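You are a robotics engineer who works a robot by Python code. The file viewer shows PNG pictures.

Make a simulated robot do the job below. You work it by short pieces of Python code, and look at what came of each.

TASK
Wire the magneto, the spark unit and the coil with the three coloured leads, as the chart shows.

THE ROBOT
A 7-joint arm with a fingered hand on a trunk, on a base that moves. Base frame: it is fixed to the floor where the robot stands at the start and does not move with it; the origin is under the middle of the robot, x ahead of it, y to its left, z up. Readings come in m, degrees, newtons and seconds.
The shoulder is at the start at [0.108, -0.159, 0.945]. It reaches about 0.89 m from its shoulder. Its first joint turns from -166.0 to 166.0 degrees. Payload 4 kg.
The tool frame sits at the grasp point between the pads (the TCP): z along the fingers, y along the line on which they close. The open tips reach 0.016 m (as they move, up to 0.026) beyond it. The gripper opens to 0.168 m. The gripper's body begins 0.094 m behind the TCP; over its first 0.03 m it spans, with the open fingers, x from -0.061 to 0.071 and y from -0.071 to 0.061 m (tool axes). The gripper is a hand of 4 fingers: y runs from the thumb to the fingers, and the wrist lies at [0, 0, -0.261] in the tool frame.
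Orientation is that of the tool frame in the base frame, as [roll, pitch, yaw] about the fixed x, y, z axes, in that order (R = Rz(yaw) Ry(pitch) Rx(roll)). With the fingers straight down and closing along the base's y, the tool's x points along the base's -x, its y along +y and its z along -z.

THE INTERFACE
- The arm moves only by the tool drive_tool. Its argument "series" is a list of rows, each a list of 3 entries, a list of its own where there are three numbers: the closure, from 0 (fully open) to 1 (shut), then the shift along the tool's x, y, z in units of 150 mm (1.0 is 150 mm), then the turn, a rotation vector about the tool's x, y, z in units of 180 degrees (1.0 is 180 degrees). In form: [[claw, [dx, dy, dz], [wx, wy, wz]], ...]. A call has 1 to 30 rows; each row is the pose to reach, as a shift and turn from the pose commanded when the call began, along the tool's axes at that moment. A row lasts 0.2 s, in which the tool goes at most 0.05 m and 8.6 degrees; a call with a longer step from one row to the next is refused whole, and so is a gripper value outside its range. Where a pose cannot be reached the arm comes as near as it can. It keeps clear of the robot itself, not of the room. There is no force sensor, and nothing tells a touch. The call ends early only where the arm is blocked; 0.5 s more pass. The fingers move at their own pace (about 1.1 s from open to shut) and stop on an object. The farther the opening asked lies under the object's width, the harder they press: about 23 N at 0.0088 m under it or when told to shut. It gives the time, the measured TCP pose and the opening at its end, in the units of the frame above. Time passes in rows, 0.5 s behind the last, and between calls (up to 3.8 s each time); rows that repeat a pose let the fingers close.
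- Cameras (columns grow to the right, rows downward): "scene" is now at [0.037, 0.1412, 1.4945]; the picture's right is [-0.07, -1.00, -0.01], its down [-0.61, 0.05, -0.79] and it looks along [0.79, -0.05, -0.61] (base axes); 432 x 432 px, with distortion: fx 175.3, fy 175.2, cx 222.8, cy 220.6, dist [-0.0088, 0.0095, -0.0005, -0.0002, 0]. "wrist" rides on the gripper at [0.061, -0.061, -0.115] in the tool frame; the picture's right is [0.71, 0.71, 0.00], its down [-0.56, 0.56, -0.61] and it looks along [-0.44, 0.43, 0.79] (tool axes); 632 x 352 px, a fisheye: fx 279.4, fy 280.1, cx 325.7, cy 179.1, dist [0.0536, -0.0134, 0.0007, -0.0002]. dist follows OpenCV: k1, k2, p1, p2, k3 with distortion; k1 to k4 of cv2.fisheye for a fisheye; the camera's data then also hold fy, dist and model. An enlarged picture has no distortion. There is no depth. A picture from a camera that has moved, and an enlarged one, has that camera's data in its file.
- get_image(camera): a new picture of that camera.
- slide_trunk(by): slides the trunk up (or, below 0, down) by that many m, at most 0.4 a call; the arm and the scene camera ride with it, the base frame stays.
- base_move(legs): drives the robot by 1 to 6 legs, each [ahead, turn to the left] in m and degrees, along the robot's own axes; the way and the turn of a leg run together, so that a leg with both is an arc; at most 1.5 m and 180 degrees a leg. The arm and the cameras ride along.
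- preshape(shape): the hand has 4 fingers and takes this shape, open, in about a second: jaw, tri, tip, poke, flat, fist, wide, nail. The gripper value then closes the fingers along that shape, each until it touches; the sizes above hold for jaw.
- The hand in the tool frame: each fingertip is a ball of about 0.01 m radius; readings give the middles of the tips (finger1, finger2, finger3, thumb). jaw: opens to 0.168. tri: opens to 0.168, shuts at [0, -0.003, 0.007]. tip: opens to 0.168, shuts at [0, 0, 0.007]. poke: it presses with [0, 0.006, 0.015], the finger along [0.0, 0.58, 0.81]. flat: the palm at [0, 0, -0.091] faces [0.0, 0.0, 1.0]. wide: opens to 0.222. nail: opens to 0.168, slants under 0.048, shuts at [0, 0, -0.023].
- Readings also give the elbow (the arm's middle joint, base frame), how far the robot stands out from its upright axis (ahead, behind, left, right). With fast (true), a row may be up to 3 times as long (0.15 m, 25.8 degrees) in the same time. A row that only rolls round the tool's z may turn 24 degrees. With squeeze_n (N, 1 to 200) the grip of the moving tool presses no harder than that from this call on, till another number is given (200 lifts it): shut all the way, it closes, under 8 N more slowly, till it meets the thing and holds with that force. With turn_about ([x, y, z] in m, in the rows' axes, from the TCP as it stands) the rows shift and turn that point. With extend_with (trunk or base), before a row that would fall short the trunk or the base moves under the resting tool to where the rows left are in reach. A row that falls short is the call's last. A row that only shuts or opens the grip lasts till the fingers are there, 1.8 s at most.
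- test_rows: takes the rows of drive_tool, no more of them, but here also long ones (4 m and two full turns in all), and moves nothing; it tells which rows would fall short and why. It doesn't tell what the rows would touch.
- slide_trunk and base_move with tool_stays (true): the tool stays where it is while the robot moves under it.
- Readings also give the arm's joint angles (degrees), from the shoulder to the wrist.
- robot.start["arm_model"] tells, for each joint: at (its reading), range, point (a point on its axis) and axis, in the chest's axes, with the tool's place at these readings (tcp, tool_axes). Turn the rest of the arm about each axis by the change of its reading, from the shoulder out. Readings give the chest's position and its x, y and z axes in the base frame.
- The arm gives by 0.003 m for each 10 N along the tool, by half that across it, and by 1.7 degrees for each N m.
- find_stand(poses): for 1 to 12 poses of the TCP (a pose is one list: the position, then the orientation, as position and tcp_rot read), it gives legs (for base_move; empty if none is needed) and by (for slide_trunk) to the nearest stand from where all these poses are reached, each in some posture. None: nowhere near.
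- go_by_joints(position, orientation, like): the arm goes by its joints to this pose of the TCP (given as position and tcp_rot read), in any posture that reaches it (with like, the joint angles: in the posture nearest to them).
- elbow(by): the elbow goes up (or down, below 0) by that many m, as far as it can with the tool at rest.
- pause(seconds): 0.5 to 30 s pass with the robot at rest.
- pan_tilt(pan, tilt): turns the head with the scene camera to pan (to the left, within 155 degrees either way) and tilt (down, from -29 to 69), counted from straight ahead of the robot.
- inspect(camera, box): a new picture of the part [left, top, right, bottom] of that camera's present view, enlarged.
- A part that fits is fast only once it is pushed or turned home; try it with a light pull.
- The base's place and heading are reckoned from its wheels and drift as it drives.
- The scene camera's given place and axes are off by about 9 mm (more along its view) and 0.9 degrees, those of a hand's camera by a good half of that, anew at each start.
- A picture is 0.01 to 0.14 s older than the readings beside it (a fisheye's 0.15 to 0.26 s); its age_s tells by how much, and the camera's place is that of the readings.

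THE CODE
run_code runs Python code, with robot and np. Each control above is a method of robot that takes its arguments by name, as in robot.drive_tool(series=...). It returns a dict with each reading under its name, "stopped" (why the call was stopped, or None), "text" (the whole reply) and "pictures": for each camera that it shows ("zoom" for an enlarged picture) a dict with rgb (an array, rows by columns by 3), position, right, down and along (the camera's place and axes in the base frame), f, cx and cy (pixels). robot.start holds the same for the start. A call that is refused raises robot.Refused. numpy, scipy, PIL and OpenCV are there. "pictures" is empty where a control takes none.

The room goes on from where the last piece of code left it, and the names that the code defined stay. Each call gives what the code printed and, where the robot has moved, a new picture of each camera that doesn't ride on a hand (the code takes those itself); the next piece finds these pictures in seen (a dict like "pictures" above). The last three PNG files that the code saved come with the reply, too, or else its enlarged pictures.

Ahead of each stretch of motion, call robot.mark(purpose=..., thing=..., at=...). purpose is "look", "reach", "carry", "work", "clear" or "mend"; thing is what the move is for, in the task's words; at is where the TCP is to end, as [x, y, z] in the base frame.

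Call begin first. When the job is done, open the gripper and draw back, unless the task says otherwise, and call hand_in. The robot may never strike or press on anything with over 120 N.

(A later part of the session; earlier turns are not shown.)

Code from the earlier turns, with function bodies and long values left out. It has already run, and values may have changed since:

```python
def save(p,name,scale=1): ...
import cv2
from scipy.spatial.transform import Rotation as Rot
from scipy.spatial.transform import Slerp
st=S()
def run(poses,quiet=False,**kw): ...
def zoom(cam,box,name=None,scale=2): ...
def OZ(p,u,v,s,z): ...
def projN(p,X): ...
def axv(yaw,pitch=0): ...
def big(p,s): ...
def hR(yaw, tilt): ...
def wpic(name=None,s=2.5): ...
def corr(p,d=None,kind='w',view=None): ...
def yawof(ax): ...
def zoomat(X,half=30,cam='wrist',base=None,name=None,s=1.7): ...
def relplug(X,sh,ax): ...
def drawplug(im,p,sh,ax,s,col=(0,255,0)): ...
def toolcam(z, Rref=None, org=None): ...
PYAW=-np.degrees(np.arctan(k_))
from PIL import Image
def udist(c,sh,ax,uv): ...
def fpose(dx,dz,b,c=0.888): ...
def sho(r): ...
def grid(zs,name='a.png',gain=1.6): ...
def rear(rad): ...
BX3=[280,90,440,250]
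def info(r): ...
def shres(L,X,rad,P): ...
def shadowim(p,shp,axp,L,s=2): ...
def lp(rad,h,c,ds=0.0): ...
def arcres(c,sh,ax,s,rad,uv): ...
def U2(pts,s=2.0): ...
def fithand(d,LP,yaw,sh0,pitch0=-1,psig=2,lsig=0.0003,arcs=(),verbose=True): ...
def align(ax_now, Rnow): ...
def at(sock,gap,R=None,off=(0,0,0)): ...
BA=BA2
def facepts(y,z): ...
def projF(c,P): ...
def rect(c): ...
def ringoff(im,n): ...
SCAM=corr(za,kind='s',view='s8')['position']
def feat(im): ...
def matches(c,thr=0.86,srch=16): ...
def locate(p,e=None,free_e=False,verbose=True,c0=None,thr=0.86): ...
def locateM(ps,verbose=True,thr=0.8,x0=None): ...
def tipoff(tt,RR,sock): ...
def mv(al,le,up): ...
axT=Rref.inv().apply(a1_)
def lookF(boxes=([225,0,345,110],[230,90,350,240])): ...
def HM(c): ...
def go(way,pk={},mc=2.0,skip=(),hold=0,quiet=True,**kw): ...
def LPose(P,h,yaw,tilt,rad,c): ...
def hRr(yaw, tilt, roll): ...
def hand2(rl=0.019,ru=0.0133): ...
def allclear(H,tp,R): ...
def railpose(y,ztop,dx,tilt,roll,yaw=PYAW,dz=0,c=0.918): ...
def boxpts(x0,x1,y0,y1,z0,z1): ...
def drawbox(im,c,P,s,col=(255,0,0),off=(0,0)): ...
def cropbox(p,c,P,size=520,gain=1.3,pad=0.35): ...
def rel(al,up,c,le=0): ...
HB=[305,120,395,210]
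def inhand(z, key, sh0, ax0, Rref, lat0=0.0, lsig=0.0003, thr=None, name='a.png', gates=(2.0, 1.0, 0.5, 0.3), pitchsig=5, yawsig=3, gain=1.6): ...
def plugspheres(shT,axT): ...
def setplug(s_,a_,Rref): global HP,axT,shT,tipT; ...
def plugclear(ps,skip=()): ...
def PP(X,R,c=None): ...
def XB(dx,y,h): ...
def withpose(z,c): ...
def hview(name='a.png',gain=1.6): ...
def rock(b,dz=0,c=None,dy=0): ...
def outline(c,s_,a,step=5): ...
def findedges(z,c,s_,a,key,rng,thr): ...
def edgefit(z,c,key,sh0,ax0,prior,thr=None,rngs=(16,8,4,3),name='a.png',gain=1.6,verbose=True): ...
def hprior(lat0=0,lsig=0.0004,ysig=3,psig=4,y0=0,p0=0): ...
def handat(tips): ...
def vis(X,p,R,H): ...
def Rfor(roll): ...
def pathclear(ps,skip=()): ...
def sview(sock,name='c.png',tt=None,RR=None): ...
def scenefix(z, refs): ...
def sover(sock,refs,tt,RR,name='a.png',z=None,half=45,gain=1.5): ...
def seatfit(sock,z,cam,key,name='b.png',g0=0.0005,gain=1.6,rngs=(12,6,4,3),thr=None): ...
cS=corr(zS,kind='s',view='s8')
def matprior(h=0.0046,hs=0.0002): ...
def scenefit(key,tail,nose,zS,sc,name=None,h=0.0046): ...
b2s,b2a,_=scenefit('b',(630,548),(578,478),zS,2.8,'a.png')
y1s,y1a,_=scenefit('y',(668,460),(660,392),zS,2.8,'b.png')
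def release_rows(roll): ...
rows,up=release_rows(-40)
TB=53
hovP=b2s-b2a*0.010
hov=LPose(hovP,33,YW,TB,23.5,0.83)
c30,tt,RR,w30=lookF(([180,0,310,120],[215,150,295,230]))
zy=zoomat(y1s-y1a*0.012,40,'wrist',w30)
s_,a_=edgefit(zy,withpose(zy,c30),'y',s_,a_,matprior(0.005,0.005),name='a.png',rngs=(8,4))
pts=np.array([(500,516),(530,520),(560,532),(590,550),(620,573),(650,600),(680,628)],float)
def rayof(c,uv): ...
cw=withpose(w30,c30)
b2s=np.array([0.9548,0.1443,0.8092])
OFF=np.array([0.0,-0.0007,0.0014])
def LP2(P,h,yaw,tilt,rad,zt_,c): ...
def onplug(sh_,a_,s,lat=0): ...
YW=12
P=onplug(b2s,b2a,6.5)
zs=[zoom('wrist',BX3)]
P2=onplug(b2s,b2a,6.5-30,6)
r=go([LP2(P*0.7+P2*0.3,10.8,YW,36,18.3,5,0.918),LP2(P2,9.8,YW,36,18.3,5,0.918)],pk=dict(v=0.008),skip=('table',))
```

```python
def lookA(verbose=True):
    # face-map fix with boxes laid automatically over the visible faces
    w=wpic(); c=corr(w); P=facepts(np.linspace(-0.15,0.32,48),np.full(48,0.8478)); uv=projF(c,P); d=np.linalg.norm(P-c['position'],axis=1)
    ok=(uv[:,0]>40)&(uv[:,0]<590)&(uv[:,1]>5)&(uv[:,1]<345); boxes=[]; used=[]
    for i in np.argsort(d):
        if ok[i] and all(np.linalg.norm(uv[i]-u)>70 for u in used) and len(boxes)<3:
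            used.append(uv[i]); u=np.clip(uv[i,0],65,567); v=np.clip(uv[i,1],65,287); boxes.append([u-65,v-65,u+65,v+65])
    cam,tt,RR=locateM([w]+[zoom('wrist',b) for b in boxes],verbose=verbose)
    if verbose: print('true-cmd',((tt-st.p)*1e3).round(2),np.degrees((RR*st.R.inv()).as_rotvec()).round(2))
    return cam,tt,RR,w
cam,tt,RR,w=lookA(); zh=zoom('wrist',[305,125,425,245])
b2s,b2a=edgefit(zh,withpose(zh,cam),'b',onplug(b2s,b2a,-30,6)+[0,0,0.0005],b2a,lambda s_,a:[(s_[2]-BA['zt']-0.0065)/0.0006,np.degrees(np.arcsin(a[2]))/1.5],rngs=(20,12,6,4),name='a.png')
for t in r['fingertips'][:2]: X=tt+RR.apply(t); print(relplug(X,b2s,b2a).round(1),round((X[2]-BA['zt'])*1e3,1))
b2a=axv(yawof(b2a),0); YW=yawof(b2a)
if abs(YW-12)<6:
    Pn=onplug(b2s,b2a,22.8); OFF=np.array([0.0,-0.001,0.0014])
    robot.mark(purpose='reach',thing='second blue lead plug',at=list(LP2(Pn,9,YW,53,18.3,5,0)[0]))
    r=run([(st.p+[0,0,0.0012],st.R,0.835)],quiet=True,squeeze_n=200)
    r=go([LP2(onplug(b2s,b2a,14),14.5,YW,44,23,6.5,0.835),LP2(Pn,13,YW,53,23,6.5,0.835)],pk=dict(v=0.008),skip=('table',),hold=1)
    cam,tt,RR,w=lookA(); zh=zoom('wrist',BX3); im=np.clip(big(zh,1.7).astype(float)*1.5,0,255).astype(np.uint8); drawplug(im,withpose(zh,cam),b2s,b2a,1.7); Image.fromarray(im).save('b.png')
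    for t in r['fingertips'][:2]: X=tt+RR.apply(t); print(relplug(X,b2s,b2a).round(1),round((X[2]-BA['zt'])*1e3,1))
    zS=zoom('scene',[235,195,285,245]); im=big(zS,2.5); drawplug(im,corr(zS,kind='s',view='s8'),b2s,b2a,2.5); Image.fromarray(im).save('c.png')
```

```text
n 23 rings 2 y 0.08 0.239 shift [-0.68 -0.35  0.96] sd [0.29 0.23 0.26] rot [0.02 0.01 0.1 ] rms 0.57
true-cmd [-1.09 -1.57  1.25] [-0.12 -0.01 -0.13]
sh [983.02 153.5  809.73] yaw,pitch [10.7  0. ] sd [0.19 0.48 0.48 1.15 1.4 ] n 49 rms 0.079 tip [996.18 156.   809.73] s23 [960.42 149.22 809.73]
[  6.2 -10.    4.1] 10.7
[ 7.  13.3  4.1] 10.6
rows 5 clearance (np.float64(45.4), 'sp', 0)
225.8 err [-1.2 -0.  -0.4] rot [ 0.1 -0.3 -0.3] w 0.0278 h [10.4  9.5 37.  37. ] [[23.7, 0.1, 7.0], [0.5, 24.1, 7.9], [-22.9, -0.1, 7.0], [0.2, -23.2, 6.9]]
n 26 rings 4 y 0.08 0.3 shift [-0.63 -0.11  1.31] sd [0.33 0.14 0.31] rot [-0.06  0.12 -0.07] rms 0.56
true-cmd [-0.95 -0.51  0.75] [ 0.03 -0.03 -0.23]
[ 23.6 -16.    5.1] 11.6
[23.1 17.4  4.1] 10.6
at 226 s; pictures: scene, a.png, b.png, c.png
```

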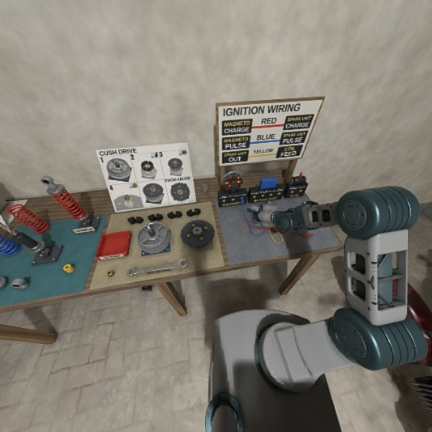

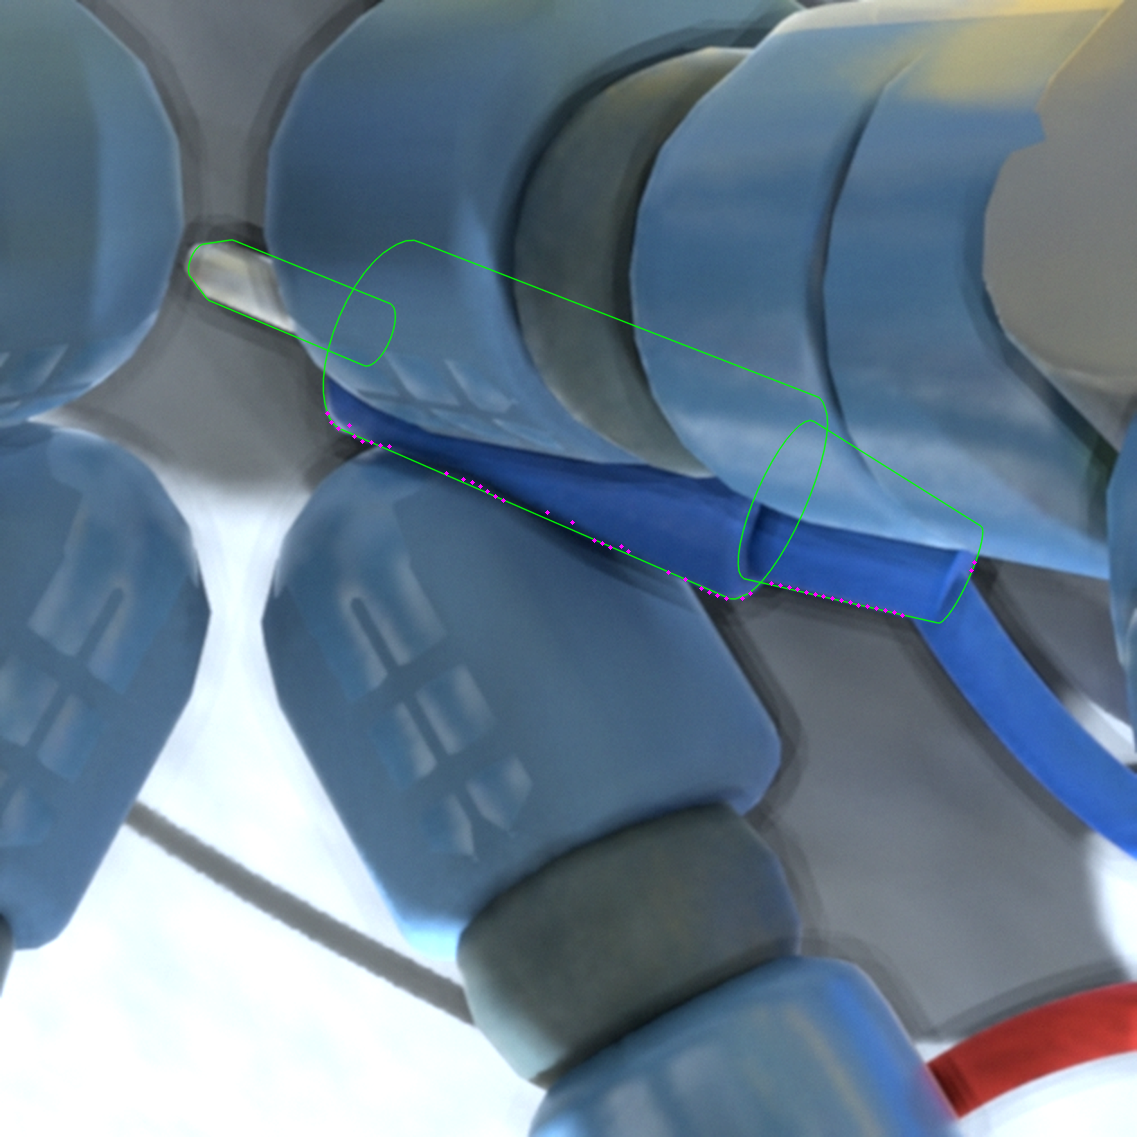

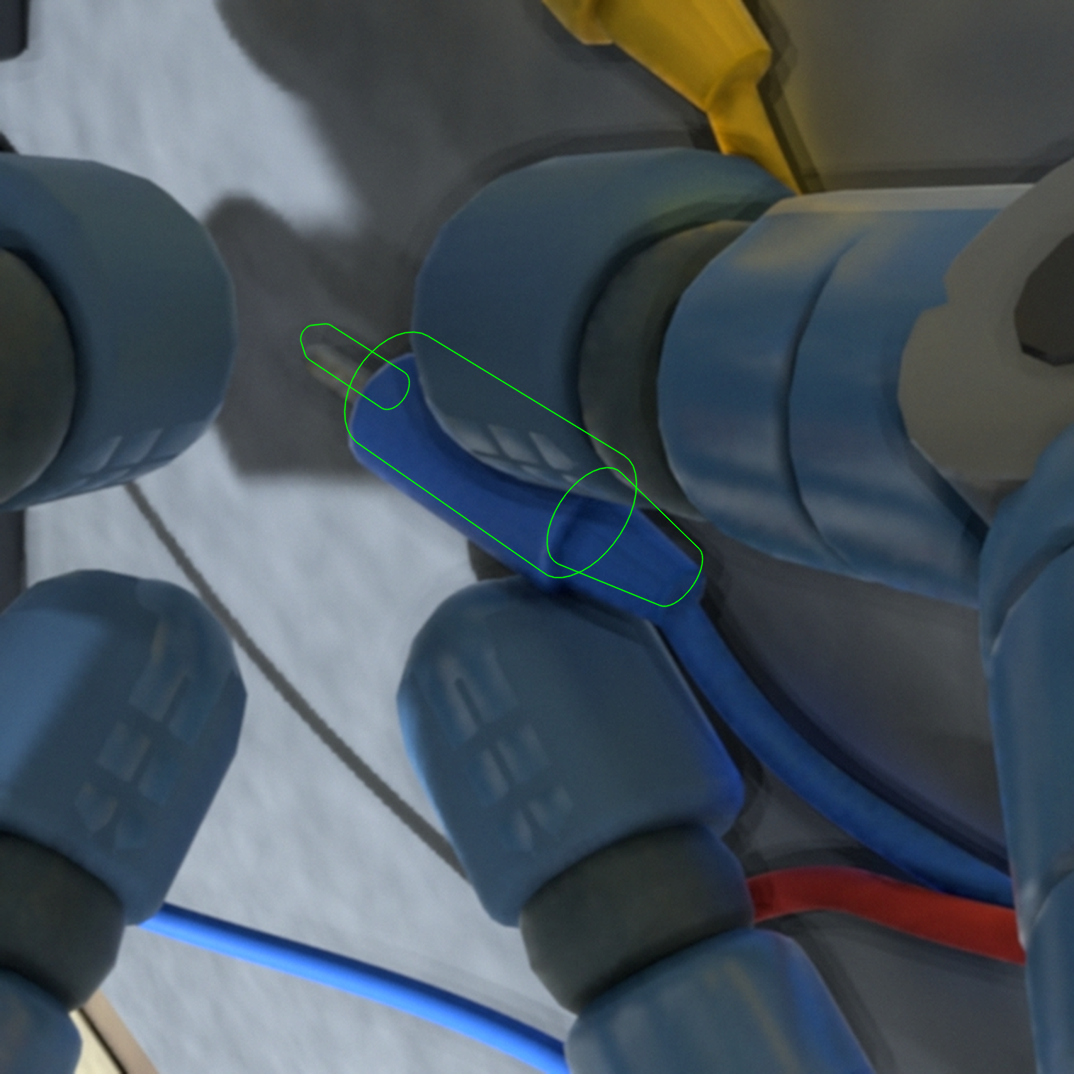

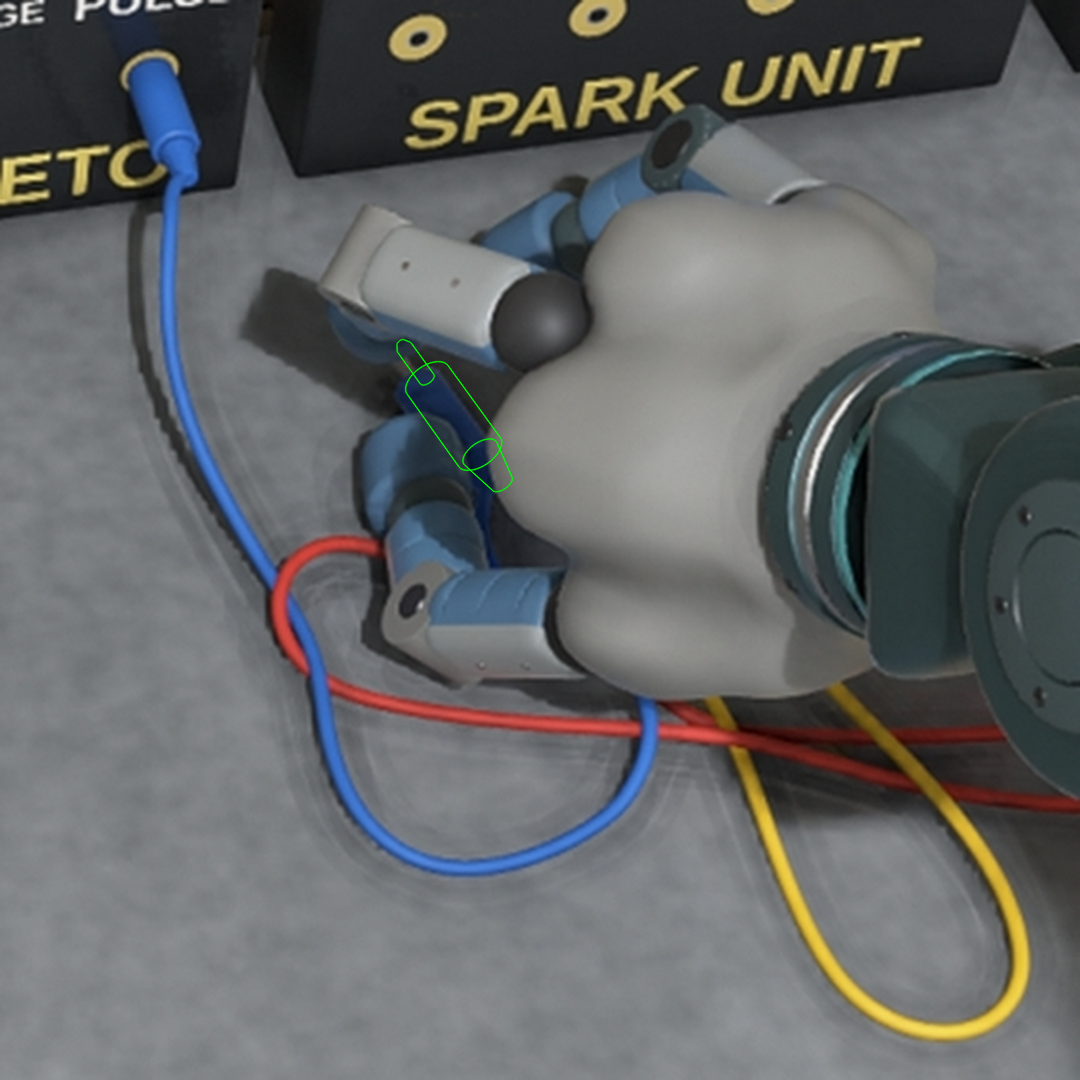

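```python
b2s,b2a=edgefit(zh,withpose(zh,cam),'b',onplug(b2s,b2a,0.5,1.5),b2a,matprior(0.0062),rngs=(16,10,6,4),name='c.png')
mid=np.mean([tt+RR.apply(t) for t in r['fingertips'][:2]],axis=0); sl_=relplug(tt+RR.apply([0.0116,0.0116,0.007]),b2s,b2a); print('mid',sl_.round(1),(mid[2]-BA['zt'])*1e3)
def pinch_here(ds,dl,down,lift=True):
    # ds: back along the plug, dl: to the left, down: total descent (mm)
    p0=st.p.copy(); R0=st.R; a0=axv(YW,0)
    rel=lambda al,le,up,c:(p0+(a0*al+np.cross([0,0,1],a0)*le+np.array([0,0,up]))*1e-3,R0,c)
    r=run([rel(-ds*0.4,dl*0.8,-(down-4.3)*0.4,0.845),rel(-ds*0.6,dl,-(down-4.3),0.858)],quiet=True,squeeze_n=200)
    r=run([rel(-ds*0.8,dl,-(down-1.8),0.89),rel(-ds,dl,-down,0.918)],quiet=True,squeeze_n=4); info(r); zs=[zoom('wrist',BX3)]
    robot.mark(purpose='carry',thing=THING,at=list(rel(-ds,dl,12-down,0)[0]))
    r=run([rel(-ds,dl,u-down,0.918) for u in (1.3,3.3,6.2,9.7,12.2)],quiet=True); info(r); zs.append(zoom('wrist',BX3)); grid(zs)
    return r
THING='second blue lead plug'
r=pinch_here(22.8-(sl_[0]-1.1),-sl_[1],6.8)
```

```text
sh [982.28 155.6  809.52] yaw,pitch [11.   0.2] sd [0.19 0.23 0.17 0.33 0.28] n 59 rms 0.093 tip [995.43 158.16 809.56] s23 [959.7  151.22 809.45]
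mid [23.  -1.4  5.6] 11.10032338509992
227.8 err [-0.9 -1.   1.7] rot [ 0.1 -0.2 -0.2] w 0.0197 h [10.6 10.4 29.1 29.4] [[16.9, 0.2, 5.1], [0.5, 17.7, 4.6], [-13.6, -0.2, 3.6], [0.2, -17.0, 5.9]]
229.4 err [-0.1 -0.5  0.3] rot [ 0.2 -0.2 -0.4] w 0.014 h [22.  21.5 39.3 39.5] [[15.1, 0.4, 5.7], [-0.2, 16.1, 6.3], [-15.4, 0.2, 5.9], [0.1, -15.9, 6.0]]
at 229 s; pictures: scene, c.png, a.png
```

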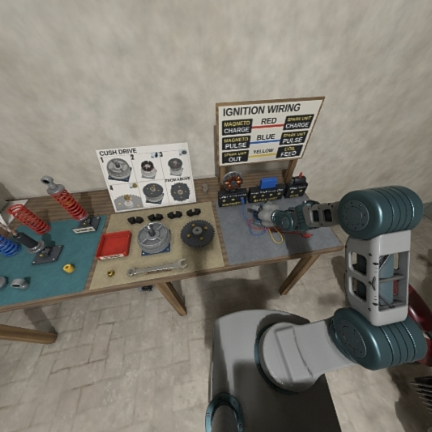

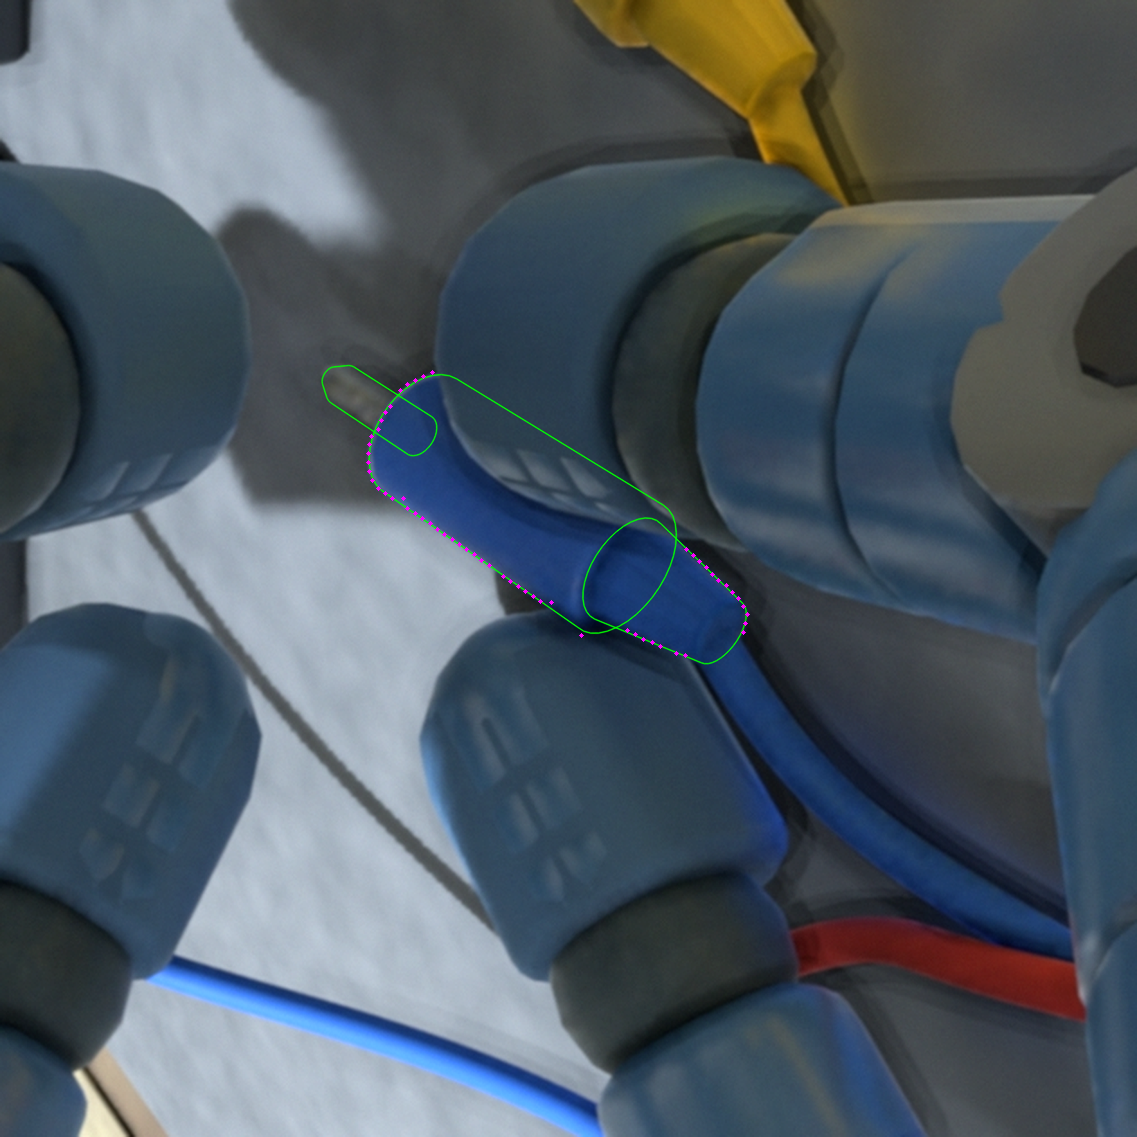

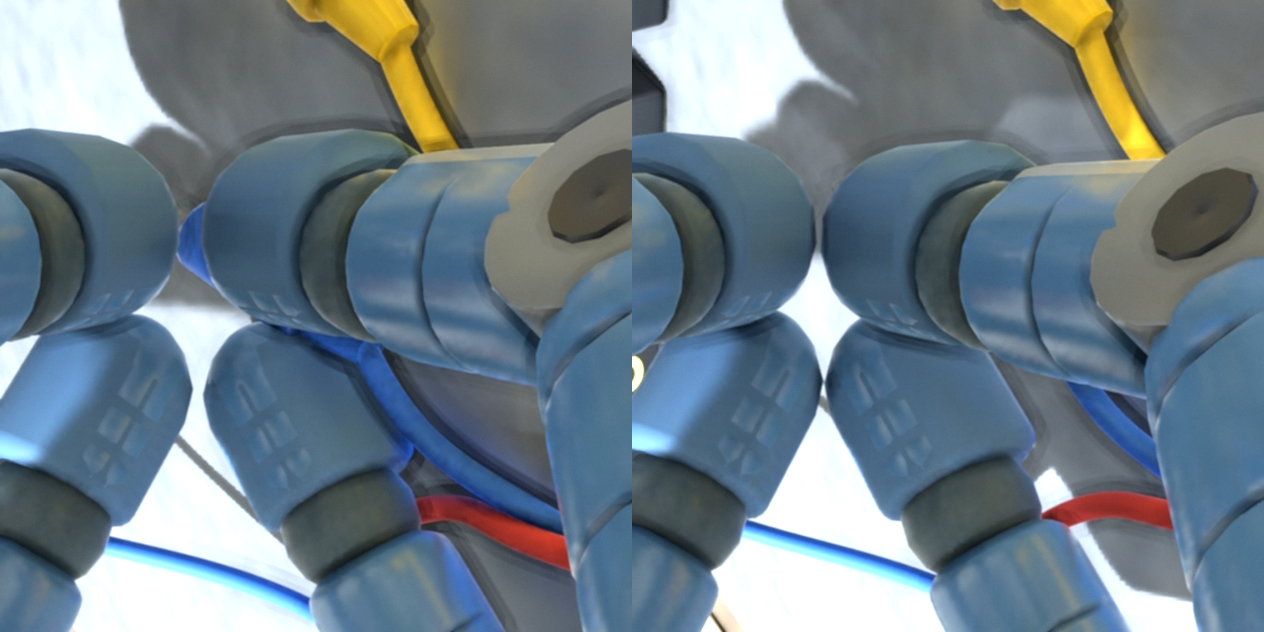

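```python
robot.mark(purpose='mend',thing=THING,at=list(st.p-[0,0,0.014]))
r=run([(st.p+[0,0,-0.001],st.R,0.835),(st.p+[0,0,-0.003],st.R,0.835),(st.p+[0,0,-0.003],st.R,0.835)],quiet=True,squeeze_n=200); info(r)
cam,tt,RR,w=lookA(); zh=zoom('wrist',BX3)
b2s,b2a=edgefit(zh,withpose(zh,cam),'b',b2s,b2a,matprior(0.0062),rngs=(16,10,6,4),name='c.png')
sl_=relplug(tt+RR.apply([0.0116,0.0116,0.007]),b2s,b2a); print('mid',sl_.round(1)); save(w,'a.png',2)
```

```text
230.1 err [-0.5 -0.2 -0.4] rot [ 0.2 -0.2 -0.3] w 0.0276 h [14.  13.7 39.7 39.6] [[22.6, -0.1, 6.2], [0.0, 22.9, 6.5], [-22.2, -0.5, 6.1], [-0.5, -23.1, 7.1]]
n 24 rings 4 y 0.087 0.3 shift [ 1.59 -1.33  1.95] sd [0.35 0.15 0.32] rot [-0.07  0.07 -0.08] rms 0.59
true-cmd [-0.46  0.16  0.91] [ 0.07 -0.08 -0.25]
sh [982.53 154.62 809.38] yaw,pitch [11.1 -0. ] sd [0.21 0.24 0.19 0.35 0.28] n 41 rms 0.085 tip [995.68 157.21 809.38] s23 [959.97 150.18 809.38]
mid [23.3  1.7  8.3]
at 230 s; pictures: scene, c.png, a.png
```

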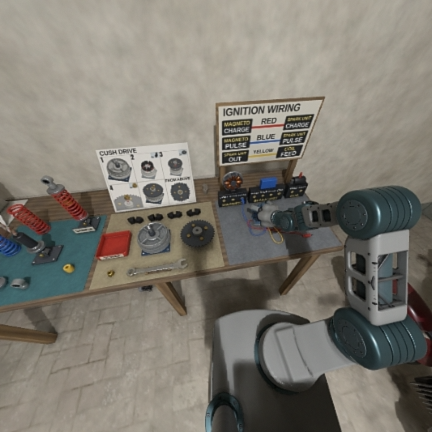

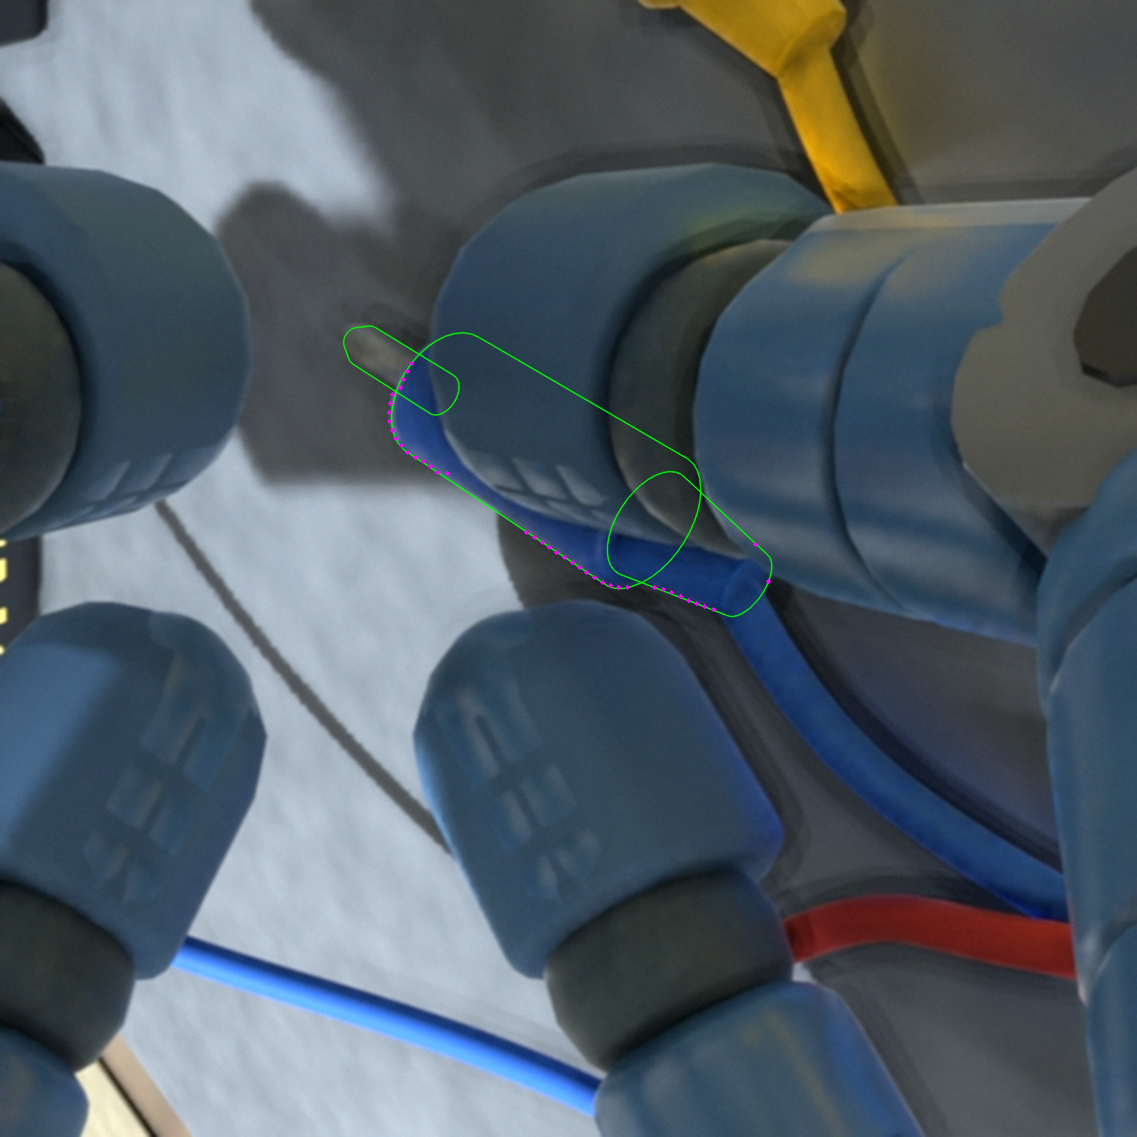

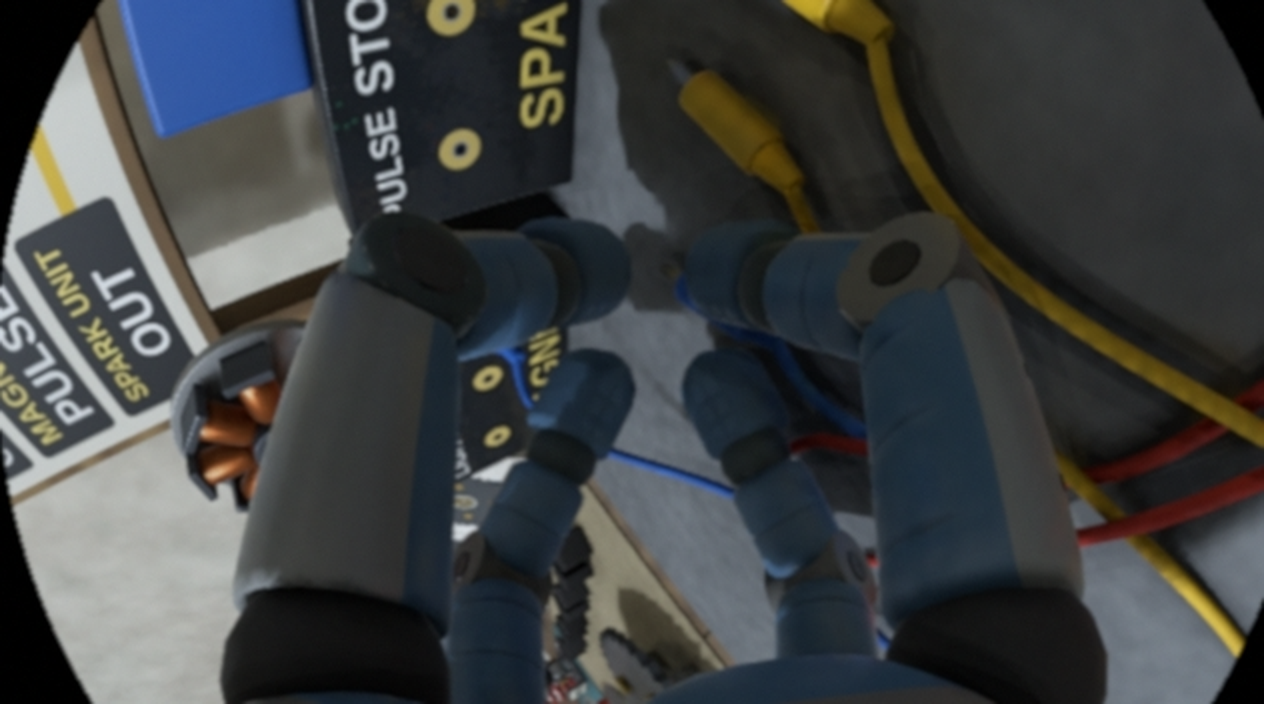

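```python
def tipsrel(r,sh_,a_):
    cam,tt,RR,w=lookA(False); print('  true-cmd',((tt-st.p)*1e3).round(1),'tips',[(relplug(tt+RR.apply(t),sh_,a_)[:2].round(1).tolist(),round(float((tt+RR.apply(t))[2]-BA['zt'])*1e3,1)) for t in r['fingertips'][:2]])
p0=st.p.copy(); R0=st.R; YW=11; a0=axv(YW,0)
rel=lambda al,le,up,c:(p0+(a0*al+np.cross([0,0,1],a0)*le+np.array([0,0,up]))*1e-3,R0,c)
r=run([rel(0,-0.9,-2.5,0.835),rel(-0.1,-1.2,-5.5,0.84),rel(-0.2,-1.2,-8,0.858),rel(-0.3,-1.2,-9.5,0.858)],quiet=True,squeeze_n=200); info(r); zs=[zoom('wrist',BX3)]; tipsrel(r,b2s,b2a)
r=run([rel(-0.4,-1.2,-10.8,0.89),rel(-0.5,-1.2,-11.5,0.918)],quiet=True,squeeze_n=4); info(r); zs.append(zoom('wrist',BX3)); tipsrel(r,b2s,b2a)
grid(zs)
```

```text
231.5 err [-0.3 -0.6  2.1] rot [ 0.1 -0.1 -0.2] w 0.0253 h [ 9.4  8.8 30.3 32.1] [[19.3, -0.5, 5.8], [-0.2, 19.7, 6.1], [-17.1, 0.2, 4.7], [-0.6, -19.6, 4.7]]
  true-cmd [-0.6 -1.2  2.3] tips [([23.3, -14.8], 9.5), ([23.0, 13.2], 9.0)]
237.1 err [-0.9 -3.   2.9] rot [-0.  -0.4 -0.3] w 0.0211 h [ 9.5  8.8 28.6 28.4] [[16.8, 0.0, 5.5], [-0.7, 17.9, 6.2], [-14.5, -0.8, 4.0], [0.0, -16.4, 5.4]]
  true-cmd [-0.9 -1.7  3.5] tips [([23.3, -13.2], 10.1), ([22.6, 11.9], 9.4)]
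at 238 s; pictures: scene, a.png
```

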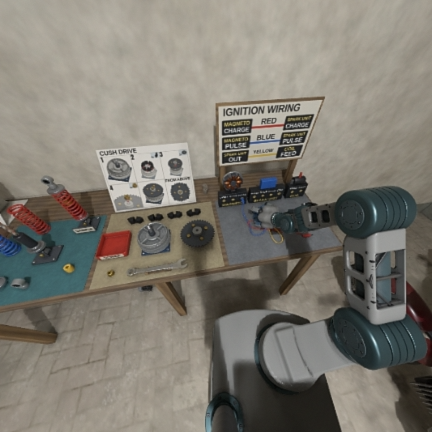

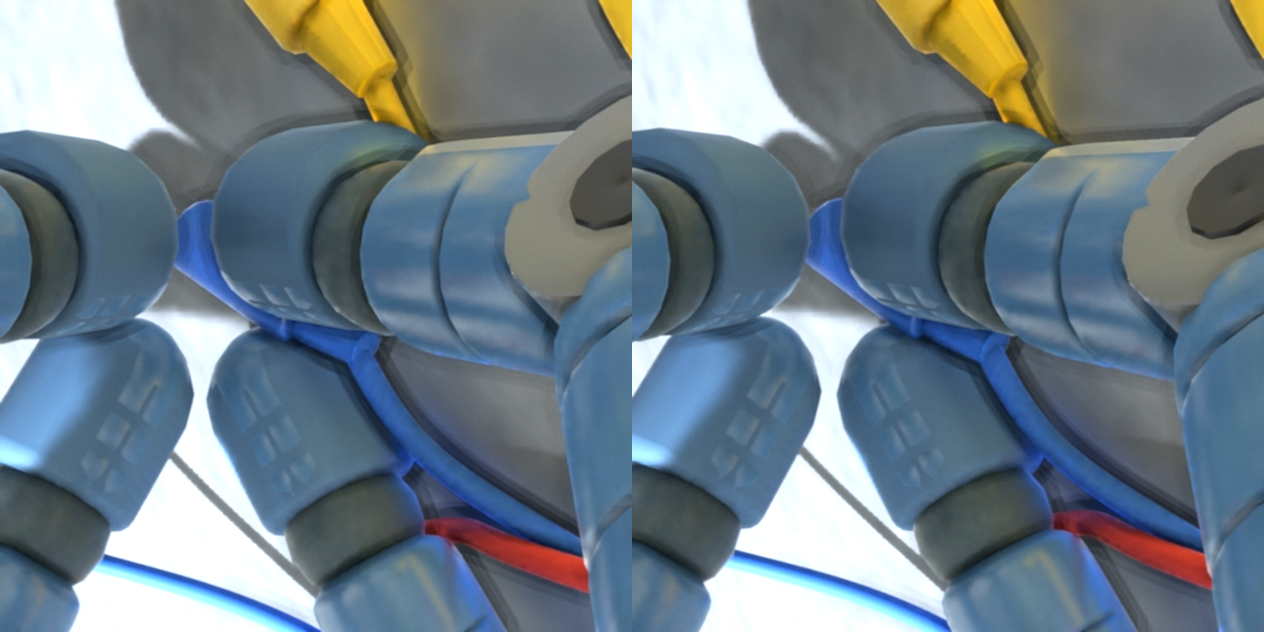

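```python
robot.mark(purpose='carry',thing=THING,at=list(rel(-0.5,-1.2,3,0)[0]))
r=run([rel(-0.5,-1.2,u,0.918) for u in (-9.8,-7.6,-4.8,-1.2,2)],quiet=True); info(r)
Rref=hR(0,53); zh=zoom('wrist',HB)
s1,a1=edgefit(zh,toolcam(zh,Rref),'b',np.array([19.4,-0.7,-18.2])*1e-3,axv(-1,0),hprior(-0.0005,0.0004,1.5,2,-0.5,0),name='a.png'); print('lower pair',Rref.apply(np.mean(r['fingertips'][:2],axis=0))*1e3)
```

```text
239.1 err [-0.5 -1.7  0.6] rot [ 0.1 -0.1 -0.3] w 0.0208 h [19.4 19.3 39.8 39.5] [[18.5, -0.2, 6.3], [-0.1, 18.9, 5.9], [-14.5, -0.8, 4.0], [0.0, -16.4, 5.4]]
sh [ 21.11  -0.97 -17.76] yaw,pitch [-1.   1.6] sd [0.36 0.25 0.24 0.45 0.49] n 74 rms 0.031 tip [ 34.5   -1.2  -17.37] s23 [ -1.88  -0.56 -18.42]
lower pair [ -3.0222   0.1061 -14.1466]
at 239 s; pictures: scene, a.png
```

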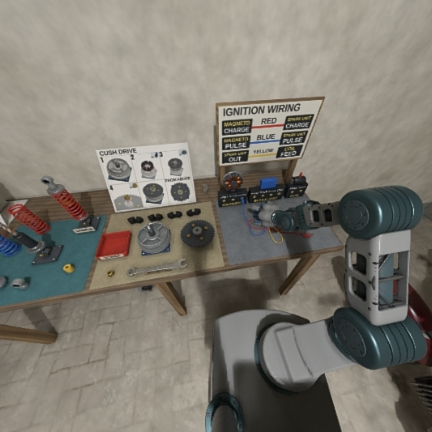

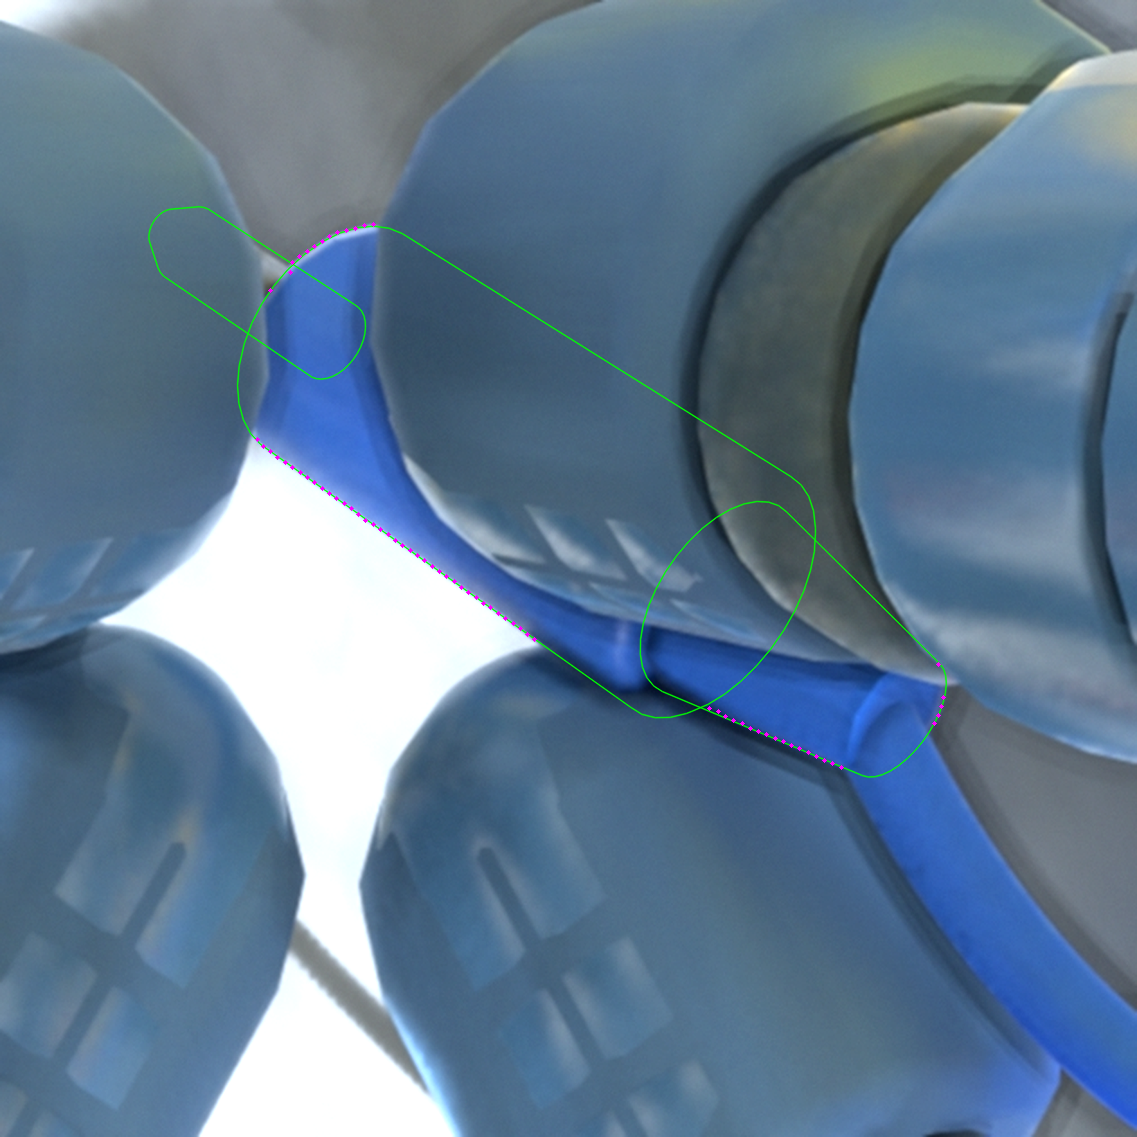

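```python
setplug(s1,a1,Rref); AXP=shT-axT*0.024
HOLD=np.vstack([handat(np.array(r['fingertips'])),HP])
BLK=([440,0,540,130],[370,190,450,270])
Rr=hRr(PYAW+1,53,21); sl=Slerp([0,1],Rot.concatenate([st.R,Rr])); X0=st.p+st.R.apply(AXP)
hov=PP(XB(12.5,0.1048,133.7+13),Rr)
way=[PP(X0+mv(10,-3,32),sl(0.15)),PP(XB(-56,0.128,115),sl(0.62)),PP(XB(-28,0.113,150),sl(0.92)),PP(XB(4,0.1058,152),Rr),hov]
robot.mark(purpose='carry',thing='second blue lead plug, to seat it in the fingers on the block edge',at=list(hov[0]))
r=go(way,pk=dict(v=0.016),hold=3,mc=3.0)
zh=zoom('wrist',HB); s1,a1=edgefit(zh,toolcam(zh,Rref),'b',s1,a1,hprior(-0.0005,0.0004,1.5,2,-0.5,0),name='a.png'); setplug(s1,a1,Rref); AXP=shT-axT*0.024
cam,tt,RR,w=lookF(BLK); print('true-cmd',((tt-st.p)*1e3).round(2)); e=(tt+RR.apply(AXP)-XB(0,0.105,133.7))*1e3; print('plug at',e.round(1),'dir',RR.apply(axT).round(3)); save(w,'b.png',2)
zS=zoom('scene',[215,180,305,270],'c.png',2.4)
```

```text
rows 15 clearance (np.float64(7.3), 'blue', 14)
243.2 err [ 0.1 -2.8  1. ] rot [ 0.  -0.2  0.2] w 0.0207 h [156.2 146.7 167.1 174.5] [[18.5, -0.2, 6.3], [-0.1, 18.9, 5.9], [-14.5, -0.8, 4.0], [0.0, -16.4, 5.4]]
sh [ 20.55  -1.1  -17.33] yaw,pitch [-1.3  1.1] sd [0.4  0.31 0.39 0.68 0.79] n 21 rms 0.056 tip [ 33.94  -1.42 -17.09] s23 [ -2.44  -0.57 -17.75]
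n 28 rings 2 y -0.016 0.206 shift [ 0.68 -1.63  1.13] sd [0.16 0.31 0.19] rot [ 0.21  0.05 -0.02] rms 0.47
true-cmd [-0.08 -2.6  -0.12]
plug at [11.9 -2.5 13.5] dir [ 0.999 -0.018  0.028]
at 247 s; pictures: scene, a.png, b.png, c.png
```

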